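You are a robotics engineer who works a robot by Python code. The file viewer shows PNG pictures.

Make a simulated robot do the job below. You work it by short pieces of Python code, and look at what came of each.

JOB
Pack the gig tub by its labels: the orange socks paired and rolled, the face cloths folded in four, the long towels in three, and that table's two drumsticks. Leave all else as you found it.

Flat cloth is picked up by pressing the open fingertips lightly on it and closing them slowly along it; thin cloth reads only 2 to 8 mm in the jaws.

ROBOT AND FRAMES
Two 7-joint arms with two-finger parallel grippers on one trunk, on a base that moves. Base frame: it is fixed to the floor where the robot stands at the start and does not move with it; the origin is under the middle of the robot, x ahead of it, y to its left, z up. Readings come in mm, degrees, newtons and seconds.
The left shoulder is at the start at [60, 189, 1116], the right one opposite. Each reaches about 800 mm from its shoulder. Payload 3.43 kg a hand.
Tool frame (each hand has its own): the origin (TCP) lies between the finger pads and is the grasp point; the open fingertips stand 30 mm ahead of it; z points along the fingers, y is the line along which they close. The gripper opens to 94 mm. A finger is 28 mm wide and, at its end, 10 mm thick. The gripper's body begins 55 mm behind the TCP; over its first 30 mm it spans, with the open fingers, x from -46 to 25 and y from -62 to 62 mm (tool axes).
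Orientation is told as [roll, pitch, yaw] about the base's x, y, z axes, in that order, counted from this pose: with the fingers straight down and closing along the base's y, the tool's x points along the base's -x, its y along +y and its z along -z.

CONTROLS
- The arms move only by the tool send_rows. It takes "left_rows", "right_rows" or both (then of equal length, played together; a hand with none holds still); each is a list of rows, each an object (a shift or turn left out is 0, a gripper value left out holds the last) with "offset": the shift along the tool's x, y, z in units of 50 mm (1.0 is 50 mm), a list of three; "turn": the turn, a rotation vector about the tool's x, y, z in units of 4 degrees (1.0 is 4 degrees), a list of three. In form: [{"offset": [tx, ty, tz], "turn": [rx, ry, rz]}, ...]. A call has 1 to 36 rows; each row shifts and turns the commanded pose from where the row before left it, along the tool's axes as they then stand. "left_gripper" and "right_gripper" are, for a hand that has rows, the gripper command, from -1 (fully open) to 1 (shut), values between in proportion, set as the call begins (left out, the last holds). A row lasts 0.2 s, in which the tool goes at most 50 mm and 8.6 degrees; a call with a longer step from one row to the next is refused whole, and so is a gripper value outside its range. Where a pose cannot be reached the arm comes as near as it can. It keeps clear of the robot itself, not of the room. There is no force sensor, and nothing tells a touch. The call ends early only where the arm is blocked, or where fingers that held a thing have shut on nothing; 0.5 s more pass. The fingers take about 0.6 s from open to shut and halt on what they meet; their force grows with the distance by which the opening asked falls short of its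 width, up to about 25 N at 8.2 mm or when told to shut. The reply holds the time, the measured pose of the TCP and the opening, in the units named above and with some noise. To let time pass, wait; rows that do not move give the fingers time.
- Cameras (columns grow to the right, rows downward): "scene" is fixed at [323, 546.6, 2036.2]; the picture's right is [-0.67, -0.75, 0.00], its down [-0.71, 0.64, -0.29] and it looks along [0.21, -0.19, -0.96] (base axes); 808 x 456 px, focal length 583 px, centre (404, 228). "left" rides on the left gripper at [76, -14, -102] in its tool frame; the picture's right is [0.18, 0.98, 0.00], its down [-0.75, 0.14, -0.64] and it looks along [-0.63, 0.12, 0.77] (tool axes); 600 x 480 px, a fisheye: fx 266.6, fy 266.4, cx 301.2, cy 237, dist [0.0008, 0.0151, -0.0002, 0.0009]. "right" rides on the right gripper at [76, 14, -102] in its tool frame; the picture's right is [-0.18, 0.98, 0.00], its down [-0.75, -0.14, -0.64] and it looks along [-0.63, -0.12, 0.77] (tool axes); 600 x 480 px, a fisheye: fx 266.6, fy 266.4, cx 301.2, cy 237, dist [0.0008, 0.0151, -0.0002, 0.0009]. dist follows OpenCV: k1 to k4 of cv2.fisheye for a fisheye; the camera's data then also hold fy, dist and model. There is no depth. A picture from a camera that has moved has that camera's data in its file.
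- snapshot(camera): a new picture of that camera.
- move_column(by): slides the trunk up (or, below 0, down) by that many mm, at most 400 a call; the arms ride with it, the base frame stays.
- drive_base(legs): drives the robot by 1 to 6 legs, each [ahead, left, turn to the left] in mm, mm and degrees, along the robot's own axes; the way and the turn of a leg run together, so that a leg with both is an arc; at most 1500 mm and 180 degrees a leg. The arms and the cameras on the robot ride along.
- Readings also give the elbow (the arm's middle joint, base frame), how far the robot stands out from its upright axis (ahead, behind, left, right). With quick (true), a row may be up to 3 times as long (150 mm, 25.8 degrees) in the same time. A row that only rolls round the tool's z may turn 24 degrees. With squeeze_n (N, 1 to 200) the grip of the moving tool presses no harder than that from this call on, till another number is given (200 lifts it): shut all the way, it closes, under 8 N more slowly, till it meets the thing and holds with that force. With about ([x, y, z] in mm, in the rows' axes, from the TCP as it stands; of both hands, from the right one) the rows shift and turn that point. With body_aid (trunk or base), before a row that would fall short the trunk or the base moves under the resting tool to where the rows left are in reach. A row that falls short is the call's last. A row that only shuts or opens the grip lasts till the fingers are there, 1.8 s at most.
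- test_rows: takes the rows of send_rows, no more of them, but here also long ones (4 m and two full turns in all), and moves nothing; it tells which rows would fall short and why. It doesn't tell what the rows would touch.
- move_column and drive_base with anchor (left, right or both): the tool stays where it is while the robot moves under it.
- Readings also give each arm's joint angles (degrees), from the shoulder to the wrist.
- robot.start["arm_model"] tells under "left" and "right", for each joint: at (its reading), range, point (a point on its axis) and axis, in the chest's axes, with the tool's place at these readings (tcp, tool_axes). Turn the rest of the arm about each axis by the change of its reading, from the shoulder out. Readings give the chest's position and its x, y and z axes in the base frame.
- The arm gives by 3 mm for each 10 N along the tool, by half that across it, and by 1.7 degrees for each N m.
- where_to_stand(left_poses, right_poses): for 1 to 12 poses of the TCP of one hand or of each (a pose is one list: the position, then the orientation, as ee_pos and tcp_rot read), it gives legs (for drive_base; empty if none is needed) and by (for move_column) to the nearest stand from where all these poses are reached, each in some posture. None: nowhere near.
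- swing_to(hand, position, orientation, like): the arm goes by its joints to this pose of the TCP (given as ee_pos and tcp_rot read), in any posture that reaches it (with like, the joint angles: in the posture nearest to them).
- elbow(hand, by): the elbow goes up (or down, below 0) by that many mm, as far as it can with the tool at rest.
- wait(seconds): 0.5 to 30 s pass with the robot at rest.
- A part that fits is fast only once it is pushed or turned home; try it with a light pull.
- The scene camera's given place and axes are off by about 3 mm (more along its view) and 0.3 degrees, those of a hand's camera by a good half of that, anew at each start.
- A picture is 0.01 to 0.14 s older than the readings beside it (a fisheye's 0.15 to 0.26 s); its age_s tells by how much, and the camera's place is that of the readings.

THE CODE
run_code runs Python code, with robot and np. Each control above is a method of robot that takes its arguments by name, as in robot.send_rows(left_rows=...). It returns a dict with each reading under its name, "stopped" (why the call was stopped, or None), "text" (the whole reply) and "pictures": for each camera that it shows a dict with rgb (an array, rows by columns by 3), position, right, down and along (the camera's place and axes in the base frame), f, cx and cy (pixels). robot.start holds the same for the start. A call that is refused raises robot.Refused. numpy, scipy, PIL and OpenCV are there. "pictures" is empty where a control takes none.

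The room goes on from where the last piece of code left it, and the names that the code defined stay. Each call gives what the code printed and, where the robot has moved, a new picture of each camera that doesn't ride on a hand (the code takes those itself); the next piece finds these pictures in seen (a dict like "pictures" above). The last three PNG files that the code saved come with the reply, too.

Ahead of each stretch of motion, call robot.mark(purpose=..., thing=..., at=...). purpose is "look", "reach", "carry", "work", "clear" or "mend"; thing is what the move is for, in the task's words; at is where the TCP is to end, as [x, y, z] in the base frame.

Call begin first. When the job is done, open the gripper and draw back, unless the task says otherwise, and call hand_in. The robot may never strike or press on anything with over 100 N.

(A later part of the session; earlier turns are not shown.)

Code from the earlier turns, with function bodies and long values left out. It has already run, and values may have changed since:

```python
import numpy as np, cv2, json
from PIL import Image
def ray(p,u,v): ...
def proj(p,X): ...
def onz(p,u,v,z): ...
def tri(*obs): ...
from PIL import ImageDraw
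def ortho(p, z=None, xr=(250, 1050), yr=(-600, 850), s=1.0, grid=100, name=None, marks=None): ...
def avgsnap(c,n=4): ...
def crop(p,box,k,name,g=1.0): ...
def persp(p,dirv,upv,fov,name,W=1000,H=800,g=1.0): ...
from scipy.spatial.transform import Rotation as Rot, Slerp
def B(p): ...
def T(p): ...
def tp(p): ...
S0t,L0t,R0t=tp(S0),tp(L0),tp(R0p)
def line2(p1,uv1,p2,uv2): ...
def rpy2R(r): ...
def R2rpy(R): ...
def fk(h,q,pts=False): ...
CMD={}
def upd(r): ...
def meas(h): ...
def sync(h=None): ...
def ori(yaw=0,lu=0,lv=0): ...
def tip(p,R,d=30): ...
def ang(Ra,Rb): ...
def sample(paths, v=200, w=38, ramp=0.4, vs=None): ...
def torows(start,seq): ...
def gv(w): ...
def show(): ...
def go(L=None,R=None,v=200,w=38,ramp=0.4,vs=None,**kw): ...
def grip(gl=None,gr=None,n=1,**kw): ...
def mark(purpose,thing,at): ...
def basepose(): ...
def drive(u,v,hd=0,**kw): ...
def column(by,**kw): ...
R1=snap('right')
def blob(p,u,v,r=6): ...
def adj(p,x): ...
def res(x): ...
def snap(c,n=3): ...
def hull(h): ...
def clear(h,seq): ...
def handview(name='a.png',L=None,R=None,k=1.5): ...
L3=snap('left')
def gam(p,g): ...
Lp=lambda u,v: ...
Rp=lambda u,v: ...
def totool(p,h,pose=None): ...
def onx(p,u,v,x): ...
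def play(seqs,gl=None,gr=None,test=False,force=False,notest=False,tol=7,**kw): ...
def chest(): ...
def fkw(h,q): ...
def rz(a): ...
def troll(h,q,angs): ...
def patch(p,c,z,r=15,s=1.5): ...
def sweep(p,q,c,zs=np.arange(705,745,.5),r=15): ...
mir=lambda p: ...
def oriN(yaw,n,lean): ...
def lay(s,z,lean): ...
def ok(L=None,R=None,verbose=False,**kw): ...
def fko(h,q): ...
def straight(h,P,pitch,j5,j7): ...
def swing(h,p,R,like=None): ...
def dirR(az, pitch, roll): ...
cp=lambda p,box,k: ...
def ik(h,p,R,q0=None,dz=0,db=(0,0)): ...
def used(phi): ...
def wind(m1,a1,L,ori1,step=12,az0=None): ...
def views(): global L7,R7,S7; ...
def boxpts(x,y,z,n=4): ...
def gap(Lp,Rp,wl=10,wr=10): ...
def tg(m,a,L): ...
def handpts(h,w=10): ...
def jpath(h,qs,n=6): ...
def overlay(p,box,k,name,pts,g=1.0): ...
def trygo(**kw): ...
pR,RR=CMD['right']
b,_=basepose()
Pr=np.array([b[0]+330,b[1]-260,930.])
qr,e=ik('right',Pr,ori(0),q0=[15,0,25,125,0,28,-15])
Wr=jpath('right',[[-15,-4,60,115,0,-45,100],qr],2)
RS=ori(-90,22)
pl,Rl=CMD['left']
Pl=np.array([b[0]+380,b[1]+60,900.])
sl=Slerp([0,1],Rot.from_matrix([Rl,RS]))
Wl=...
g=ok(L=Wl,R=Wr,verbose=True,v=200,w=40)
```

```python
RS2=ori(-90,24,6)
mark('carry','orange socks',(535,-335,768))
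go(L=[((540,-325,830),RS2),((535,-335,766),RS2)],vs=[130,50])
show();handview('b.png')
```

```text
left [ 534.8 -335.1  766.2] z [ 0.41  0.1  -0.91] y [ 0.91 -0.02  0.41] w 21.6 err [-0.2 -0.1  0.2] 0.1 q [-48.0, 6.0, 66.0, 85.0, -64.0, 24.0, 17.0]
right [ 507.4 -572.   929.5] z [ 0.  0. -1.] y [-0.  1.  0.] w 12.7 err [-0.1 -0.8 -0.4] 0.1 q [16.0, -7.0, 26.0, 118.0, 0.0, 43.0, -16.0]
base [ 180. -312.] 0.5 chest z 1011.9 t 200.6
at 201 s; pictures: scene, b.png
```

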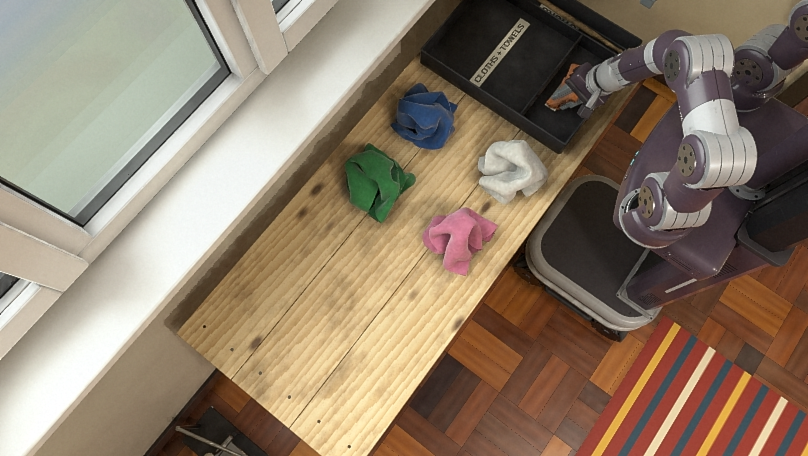

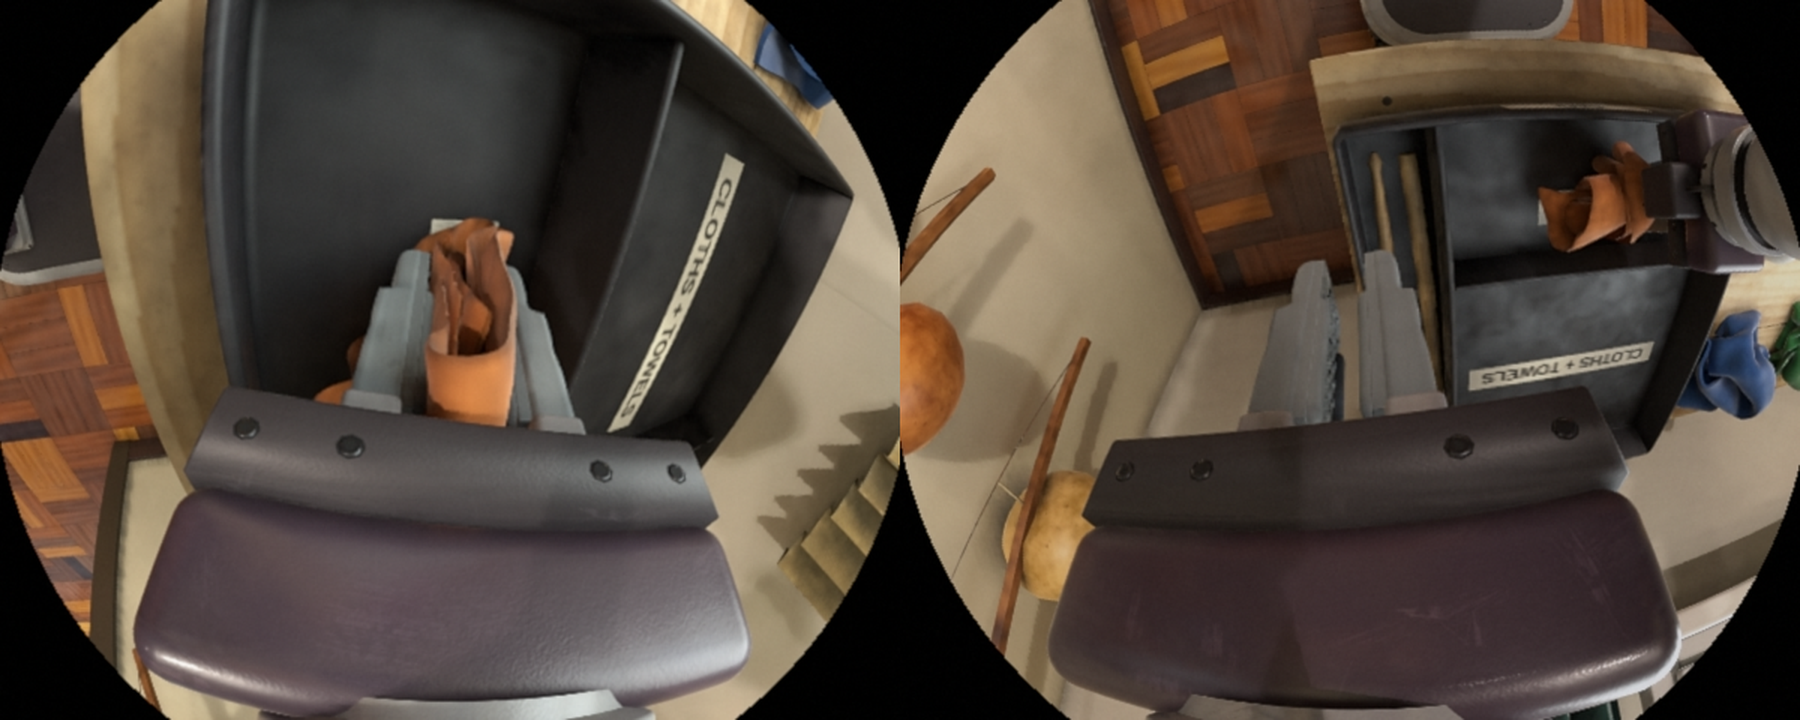

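```python
mark('clear','orange socks',(500,-340,860))
trygo(L=[((527,-335,770),RS2)],v=12,gl=56)
handview('b.png')
go(L=[(np.array((524,-335,771))-RS2[:,2]*45,RS2),((505,-335,880),ori(-90,12))],vs=[50,120])
show();handview('a.png')
```

```text
left [ 504.6 -335.4  879.4] z [ 0.21 -0.   -0.98] y [ 0.98 -0.    0.21] w 55.6 err [-0.4 -0.4 -0.6] 0.0 q [-44.0, 2.0, 34.0, 109.0, -18.0, 28.0, -31.0]
right [ 507.4 -571.8  929.6] z [ 0.  0. -1.] y [-0.  1.  0.] w 12.7 err [-0.  -0.6 -0.3] 0.0 q [16.0, -7.0, 26.0, 118.0, 0.0, 43.0, -16.0]
base [ 180. -312.] 0.5 chest z 1011.9 t 205.1
at 205 s; pictures: scene, b.png, a.png
```

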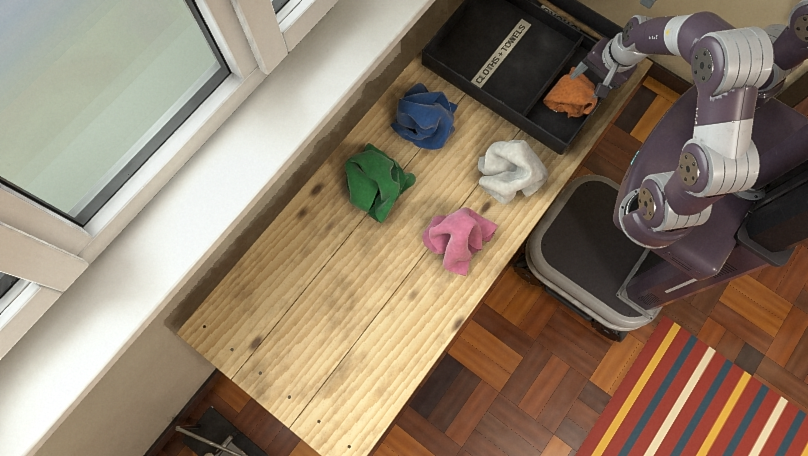

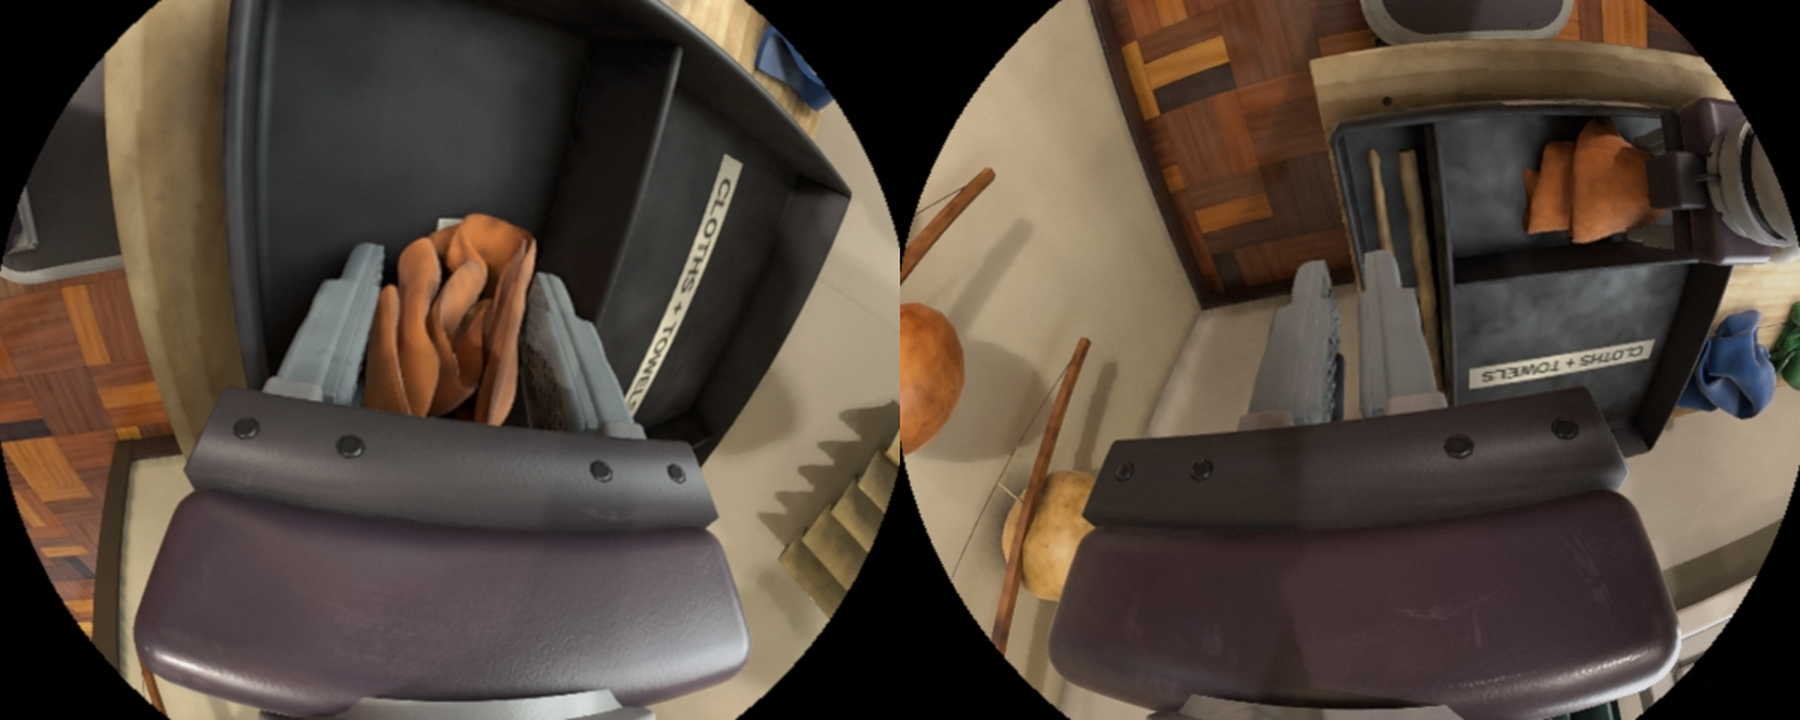

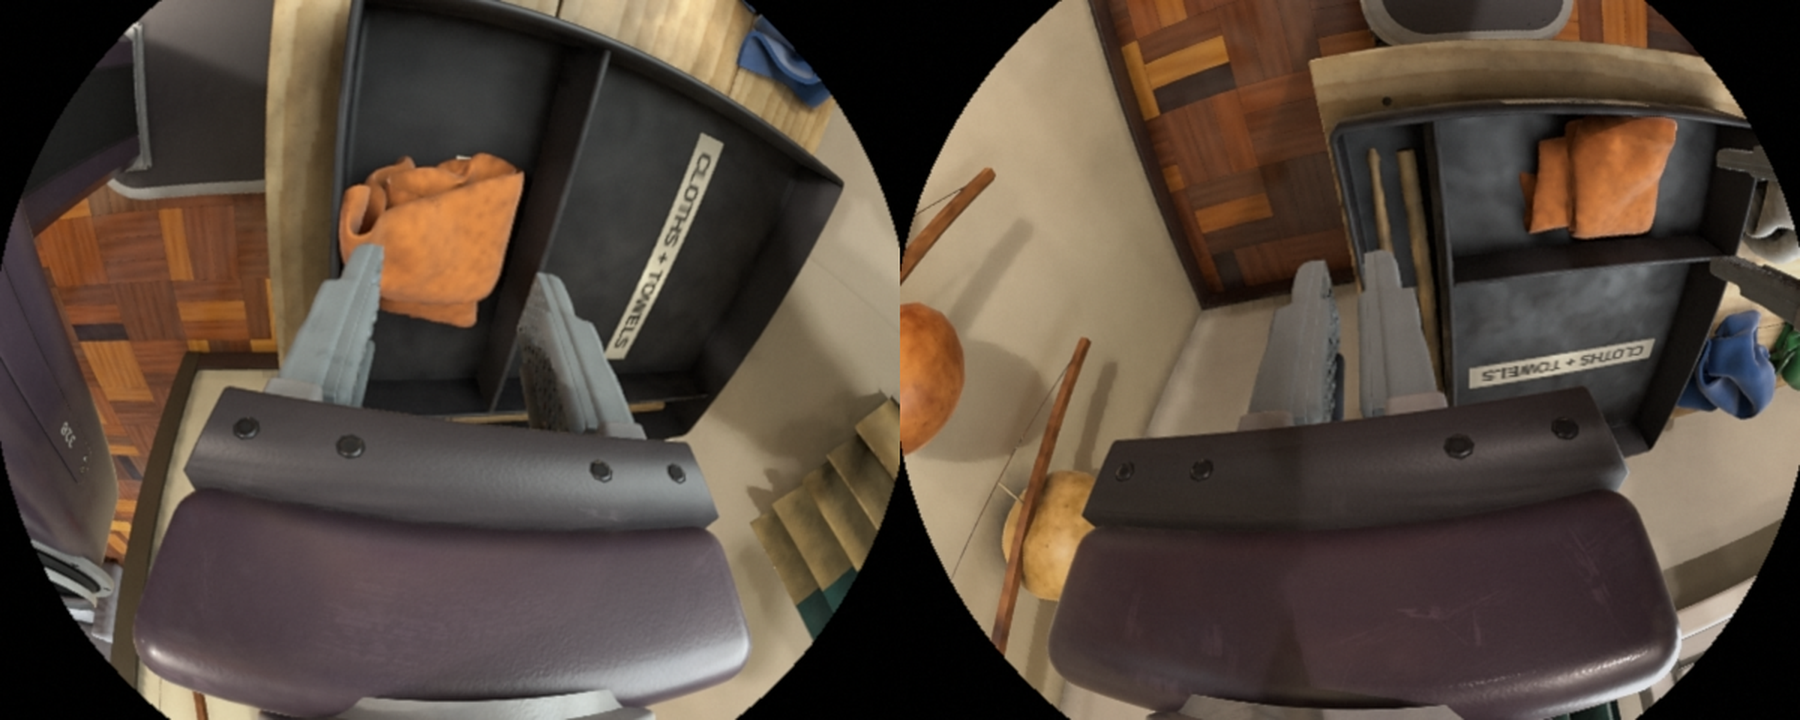

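```python
L8=snap('left',4);R8=snap('right',4);S8=snap('scene',4)
crop(L8,(210,80,370,230),7,'a.png',0.8);crop(R8,(400,60,540,175),8,'b.png',0.8)
ortho(gam(S8,.7),z=750,xr=(430,640),yr=(-500,-200),s=4,grid=20,name='c.png')
```

```text
at 205 s; pictures: a.png, b.png, c.png
```

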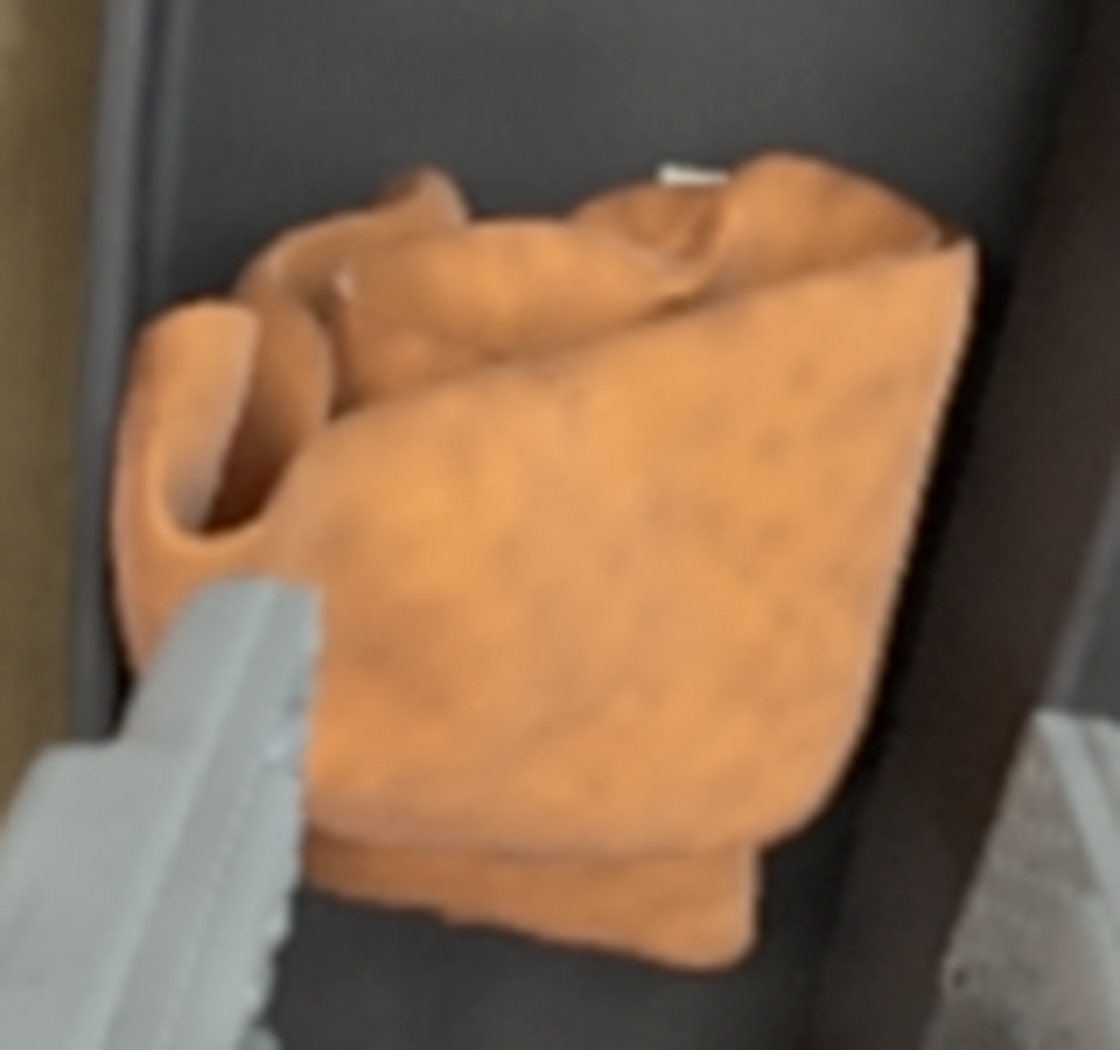

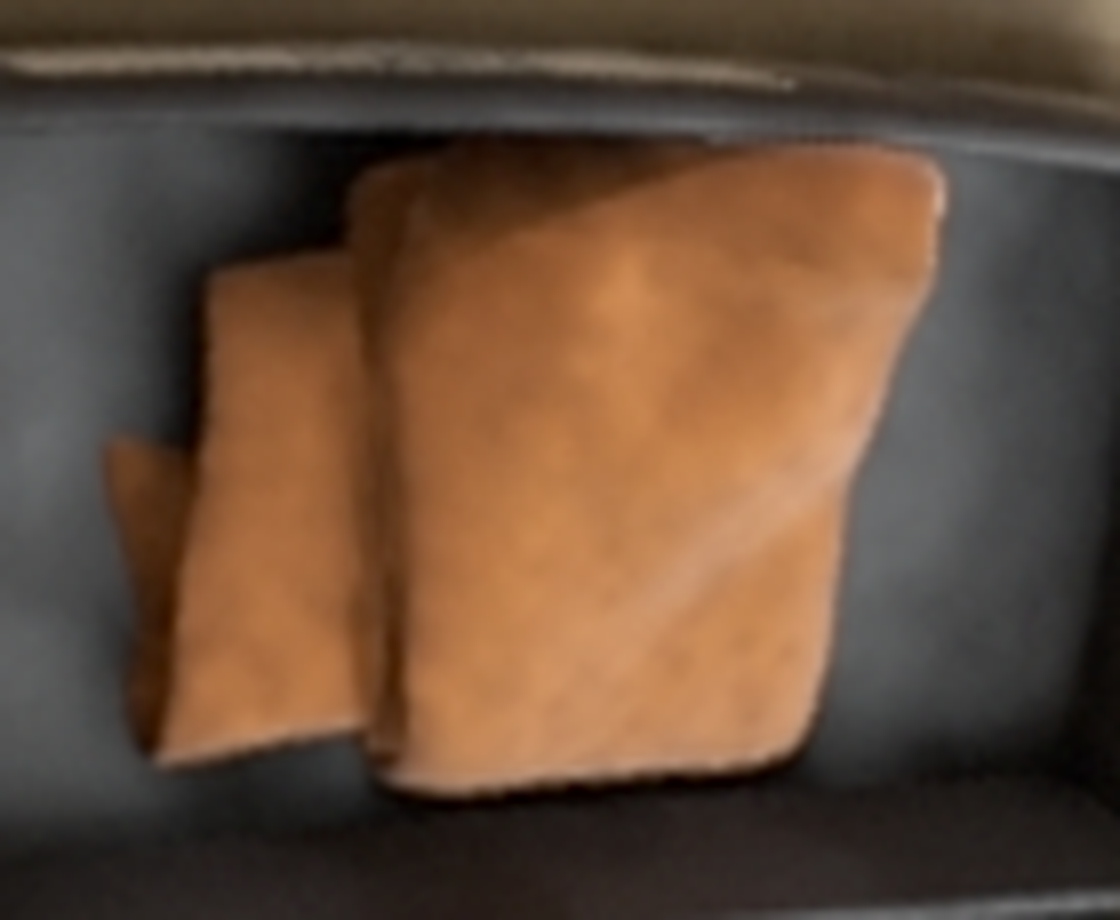

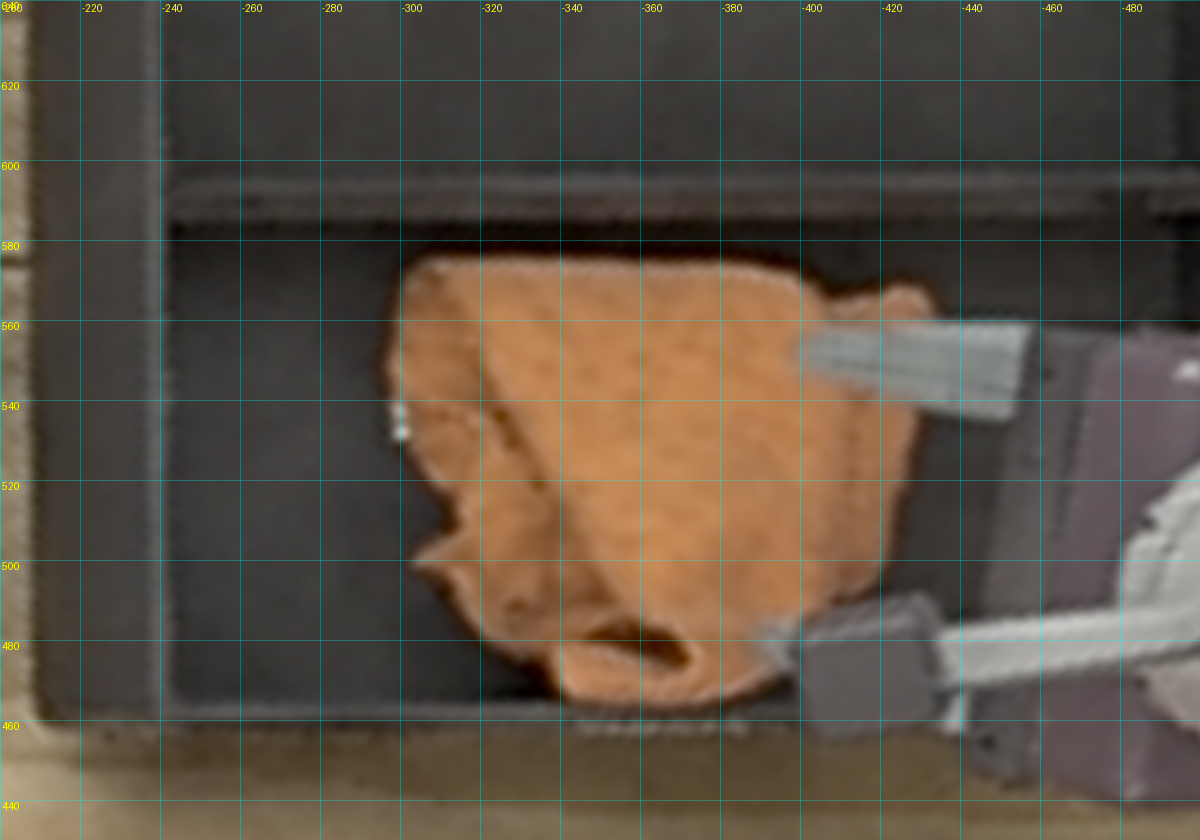

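```python
b,_=basepose();dv=200-b[1]
mark('reach','face cloths',(500,170,900))
go(L=[((530,200-dv,900),ori(-90,0,-10))],R=[((530,-10-dv,900),ori(90,0,10))],gl=40,gr=40)
drive(180,200,0);show()
L9=snap('left');R9=snap('right');S9=snap('scene');handview('a.png',L9,R9)
```

```text
left [526.8 191.2 899. ] z [-0.   -0.17 -0.99] y [ 1. -0. -0.] w 39.6 err [0. 0. 0.] 0.0 q [-28.0, 4.0, 30.0, 105.0, 15.0, 37.0, -74.0]
right [526.8 -19.3 899.8] z [ 0.    0.18 -0.98] y [-1.  0.  0.] w 39.8 err [0. 0. 0.] 0.0 q [12.0, -2.0, 31.0, 113.0, 15.0, 41.0, -113.0]
base [176. 191.] 0.9 chest z 1014.6 t 211.6
at 212 s; pictures: scene, a.png
```

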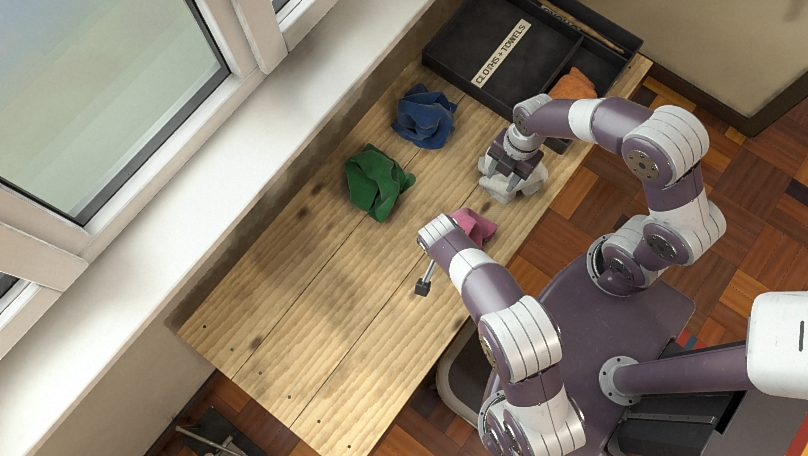

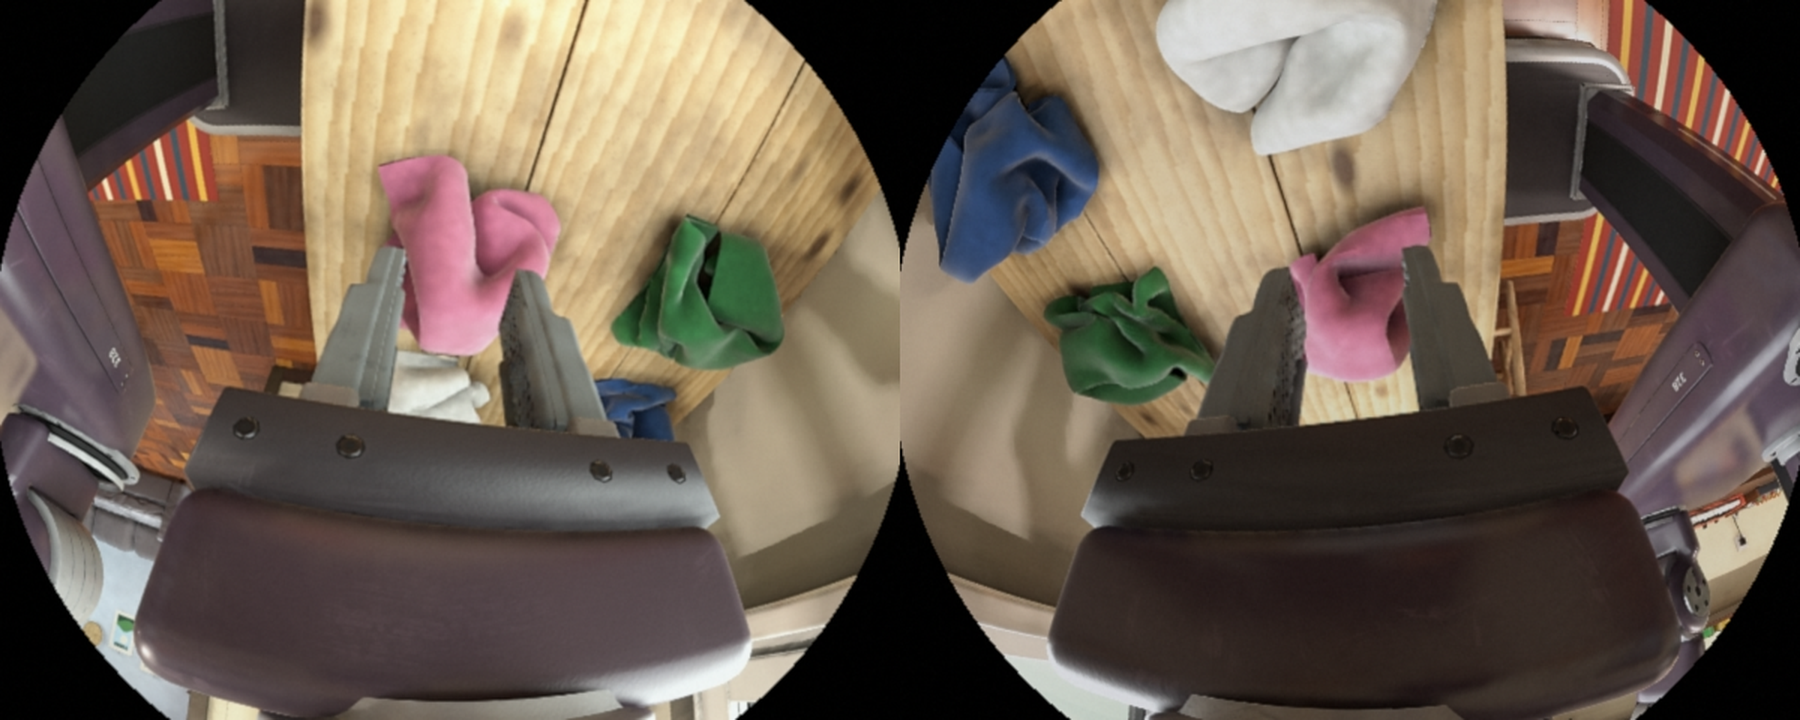

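```python
def look(p,X,half,name=None,W=600,g=0.8,up=(0,0,1)):
    d=np.array(X,float)-p['position'];fov=2*np.degrees(np.arctan(half/np.linalg.norm(d)))
    if abs(d[2])/np.linalg.norm(d)>0.93: up=(1,0,0)
    return persp(p,d,up,fov,name,W=W,H=W,g=g)
def sheet(qs,name,cols=3):
    ims=[]
    for q in qs:
        I=Image.fromarray(q['rgb']);d=ImageDraw.Draw(I,'RGBA')
        for t in range(100,I.width,100):
            d.line([(t,0),(t,8)],fill=(255,255,0,255));d.line([(0,t),(8,t)],fill=(255,255,0,255))
        ims.append(np.array(I))
    while len(ims)%cols: ims.append(ims[0]*0)
    Image.fromarray(np.vstack([np.hstack(ims[i:i+cols]) for i in range(0,len(ims),cols)])).save(name)
Xp=(540,100,745)
QS=[look(p,Xp,120) for p in (L9,R9,S8,L0t,R1,L3)]
sheet(QS,'a.png')
```

```text
at 212 s; pictures: a.png
```

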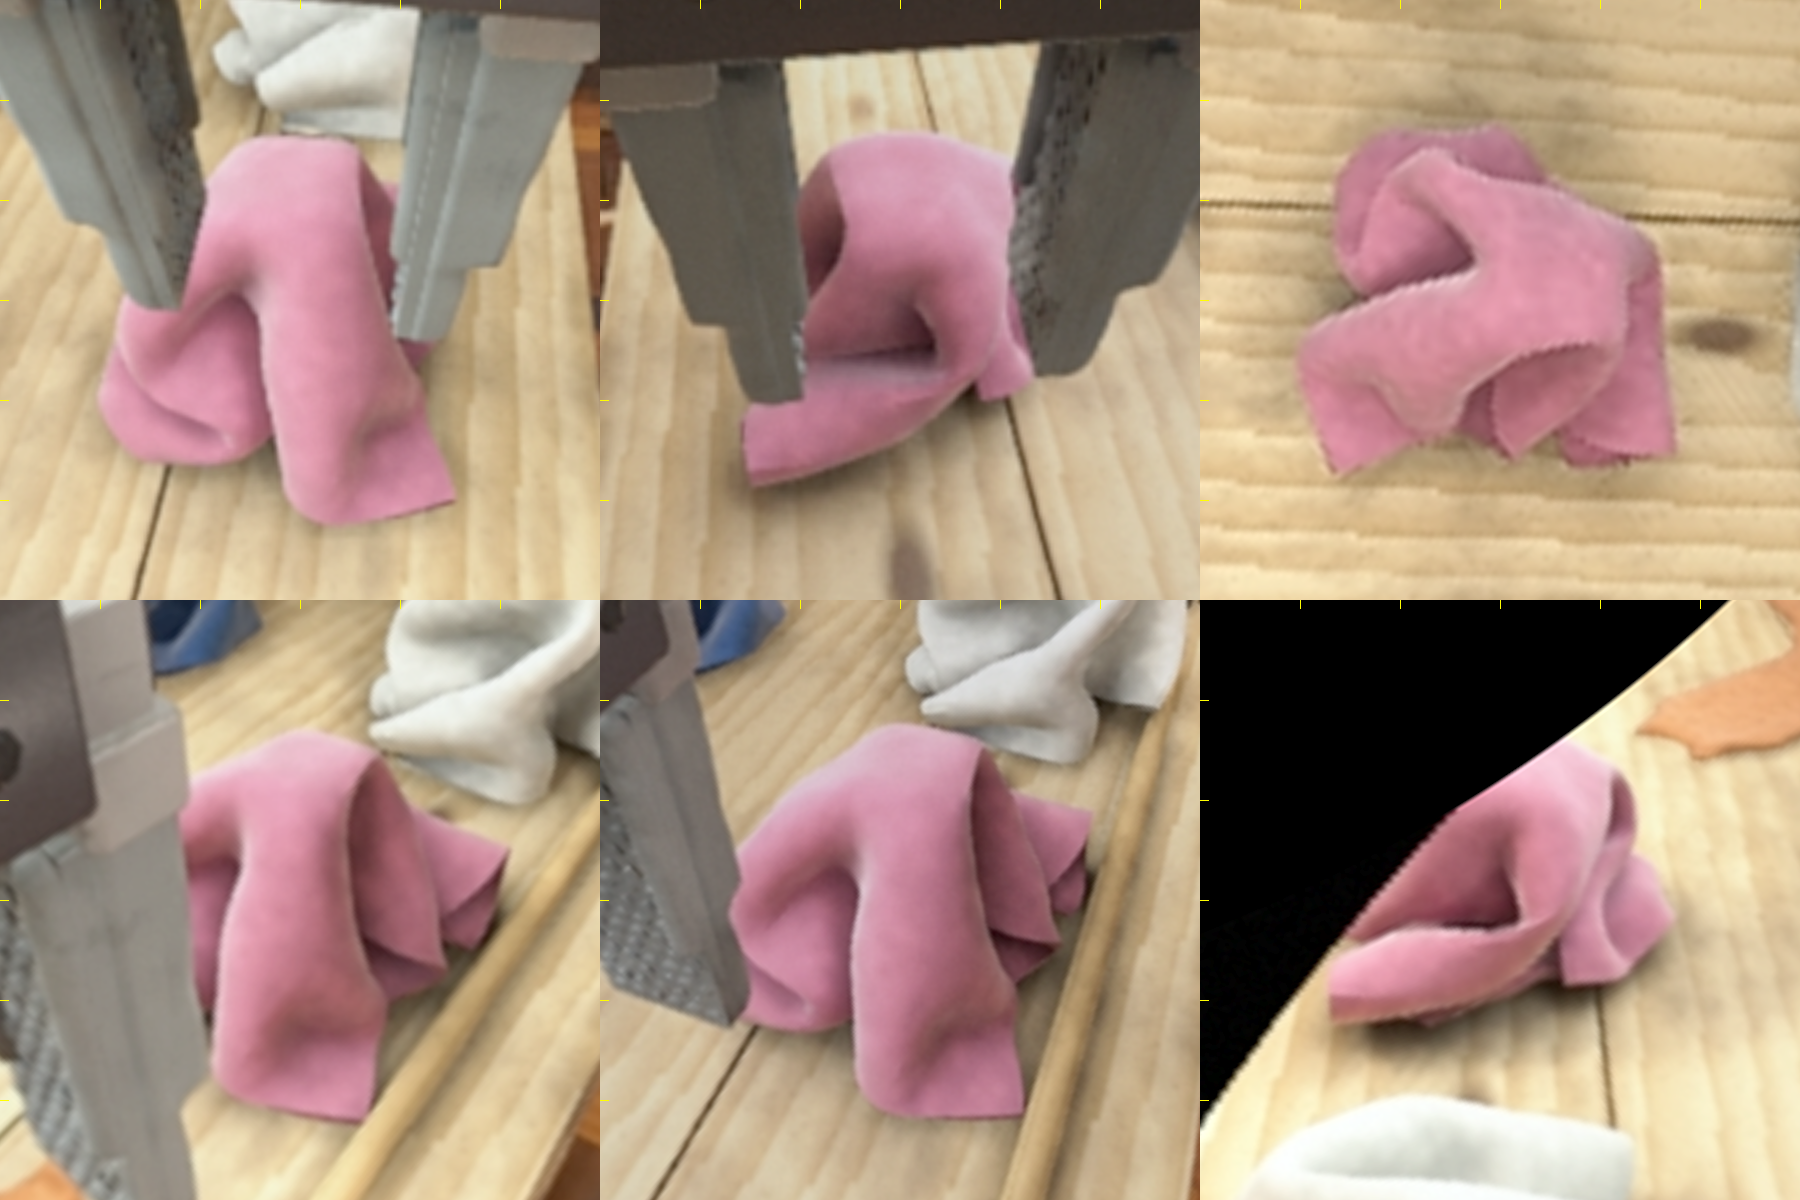

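```python
print(tri((QS[0],455,500),(QS[2],138,475),(QS[3],365,520),(QS[4],423,513)))
print('edge2',tri((QS[0],330,524),(QS[3],250,505),(QS[4],290,515)))
print('edge1',tri((QS[0],420,385),(QS[3],385,400),(QS[4],413,385)))
print('arch top',tri((QS[0],360,150),(QS[3],375,155),(QS[4],380,143)))
print('mid',tri((QS[2],312,458),(QS[3],447,365),(QS[4],460,342)))
print('right',tri((QS[2],473,453),(QS[3],508,247),(QS[4],490,212)))
ortho(L9,z=722,xr=(440,580),yr=(90,230),s=6,grid=20,name='a.png')
```

```text
(array([471.6, 161.6, 721.9]), [3.8, 1.6, 1.2, 3.0])
edge2 (array([516.8, 172.1, 707.9]), [3.2, 1.5, 1.7])
edge1 (array([488.2, 123.5, 738.6]), [4.8, 0.8, 4.0])
arch top (array([520.6,  79.4, 810.5]), [2.3, 0.6, 2.9])
mid (array([476.5,  93.3, 738.8]), [0.6, 0.9, 1.2])
right (array([480.3,  30. , 751.7]), [1.1, 2.0, 1.1])
at 212 s; pictures: a.png
```

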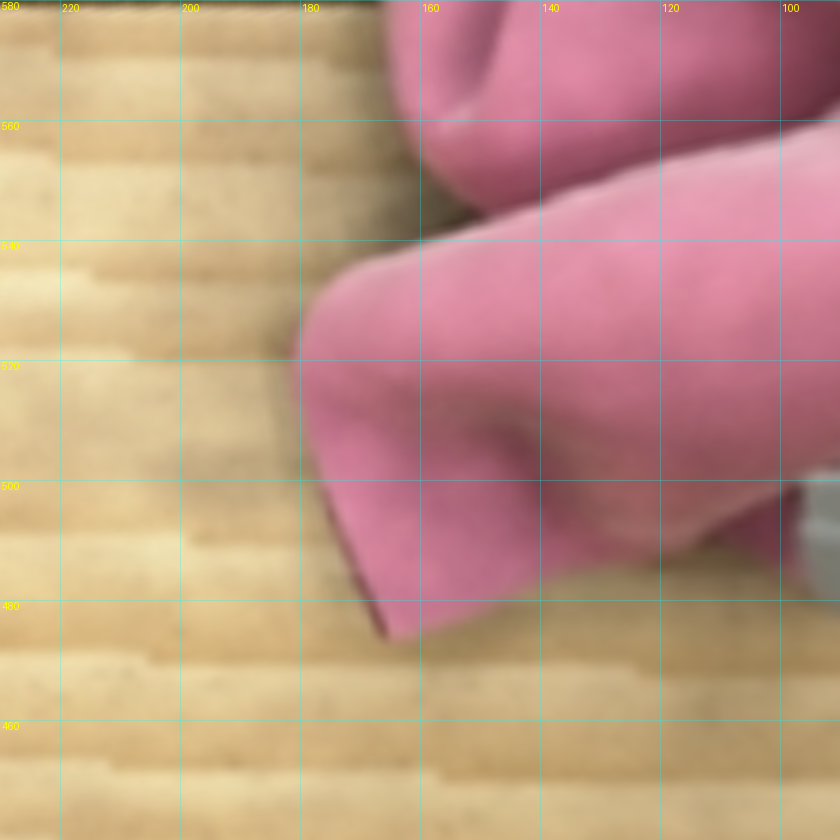

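```python
n=np.array([.93,.36]);n/=np.linalg.norm(n);t=np.array([n[1],-n[0]])
def yawof(n,side): return np.degrees(np.arctan2(n[1],n[0]))+(-90 if side=='L' else 90)
PC=np.array([474,165.])+13*n+12*t;Rc=oriN(yawof(n,'L'),n,4)
mark('reach','face cloths',(*PC,750))
go(L=[tip((*(PC+[-3,8]),790),Rc),tip((*PC,735),Rc),tip((*PC,719.3),Rc)],vs=[130,90,30],gl=35)
show();handview('b.png')
grip(gl=0,squeeze_n=25)
show();handview('a.png')
```

```text
left [488.7 157.3 751.8] z [ 0.07  0.02 -1.  ] y [0.93 0.36 0.07] w 34.5 err [ 0.2 -0.4  2.6] 0.2 q [-44.0, 22.0, 40.0, 100.0, -13.0, 16.0, -13.0]
right [526.5 -19.6 899.9] z [ 0.    0.18 -0.98] y [-1.  0.  0.] w 39.8 err [-0.4 -0.3  0.1] 0.0 q [12.0, -2.0, 31.0, 113.0, 15.0, 41.0, -113.0]
base [176. 191.] 0.9 chest z 1014.6 t 214.0
left [488.8 157.1 751.6] z [ 0.06  0.02 -1.  ] y [0.93 0.36 0.07] w 6.8 err [ 0.3 -0.7  2.4] 0.2 q [-44.0, 23.0, 40.0, 100.0, -12.0, 16.0, -14.0]
right [526.8 -19.7 899.5] z [ 0.    0.18 -0.98] y [-1.  0.  0.] w 39.8 err [ 0.  -0.4 -0.3] 0.0 q [12.0, -2.0, 31.0, 113.0, 15.0, 41.0, -113.0]
base [176. 191.] 0.9 chest z 1014.4 t 219.3
at 219 s; pictures: scene, b.png, a.png
```

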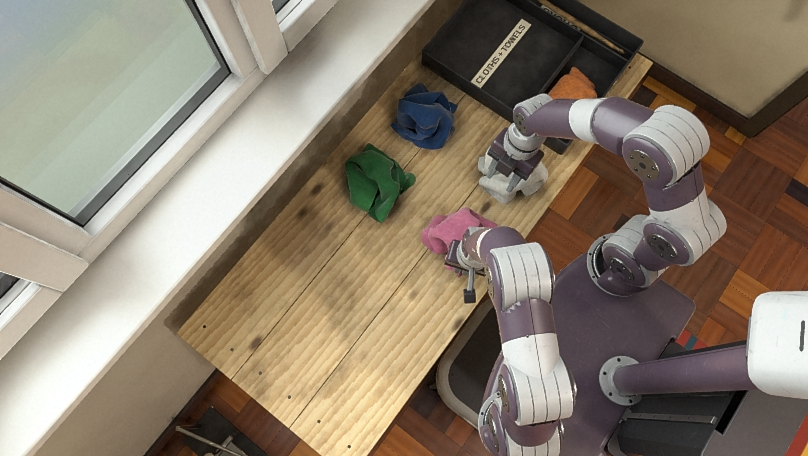

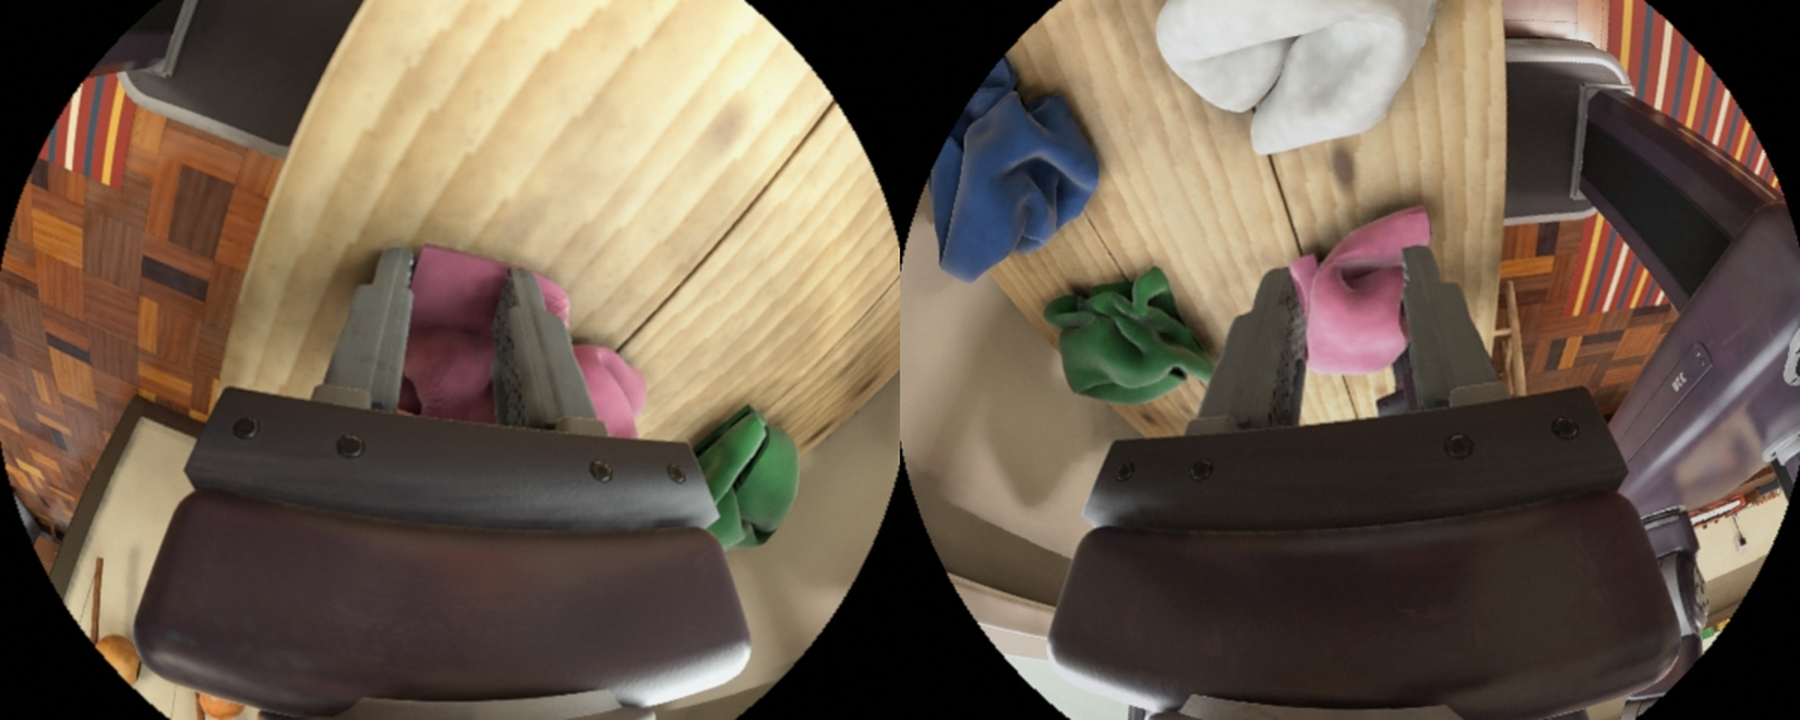

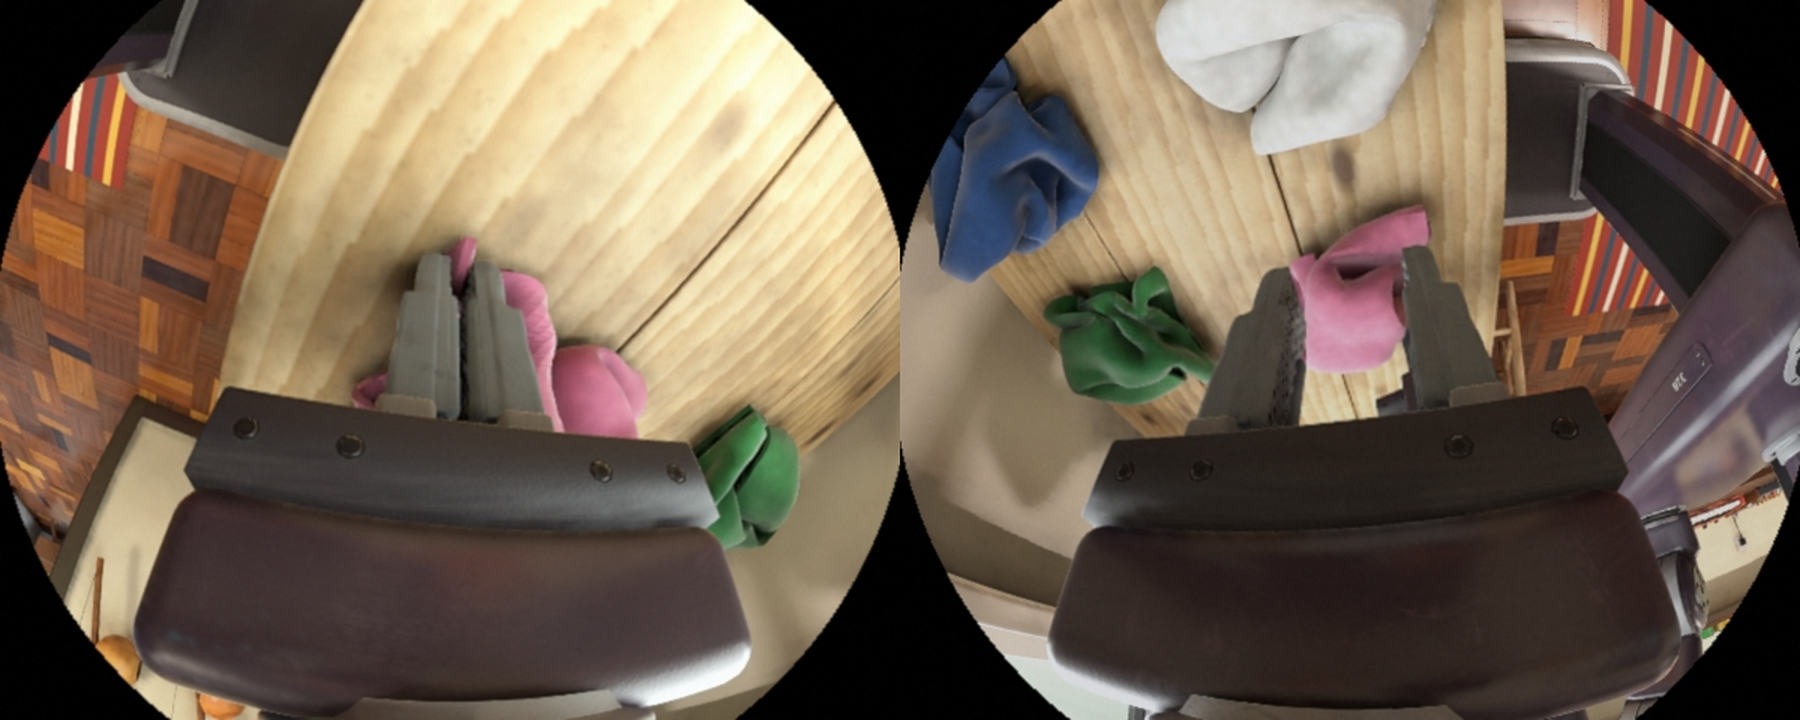

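```python
Wl=[tip((495,175,830),oriN(-72,n,8)),tip((540,260,1000),ori(-85,22)),tip((610,370,1130),ori(-90,35))]
Wr=[((525,-15,930),ori(85,0,10)),((530,20,980),ori(60,10,12)),((545,150,1020),ori(35,15,30))]
print([gap(a,b,8,40) for a,b in zip(Wl,Wr)],ik('left',*Wl[-1]),ik('right',*Wr[-1]))
mark('work','face cloths',Wl[-1][0])
go(L=Wl,R=Wr,v=170,ramp=0.7,gr=40)
robot.wait(seconds=1.0)
show()
def tri3(X,half=230,W=600,n=2):
    global L9,R9,S9,QS
    L9=snap('left',n);R9=snap('right',n);S9=snap('scene',n)
    QS=[look(p,X,half,W=W) for p in (L9,R9,S9)];sheet(QS,'b.png');handview('a.png',L9,R9)
tri3((610,370,950))
```

```text
[105, 156, 179] (array([ -3., -18.,  14., 102.,  -2.,  48., -87.]), 0.0) (array([ -9., -12.,  21., 117.,  42.,  41., -54.]), 0.0)
left [ 592.3  370.6 1154.3] z [ 0.57 -0.   -0.82] y [ 0.82 -0.    0.57] w 6.2 err [-0.5  0.6 -0.3] 0.3 q [-3.0, -16.0, 9.0, 106.0, -2.0, 46.0, -87.0]
right [ 544.6  150.5 1019.3] z [ 0.24  0.49 -0.83] y [-0.61  0.75  0.26] w 39.8 err [-0.4  0.5 -0.7] 0.3 q [-9.0, -7.0, 11.0, 124.0, 44.0, 40.0, -57.0]
base [176. 191.] 0.9 chest z 1016.7 t 223.4
at 230 s; pictures: scene, b.png, a.png
```

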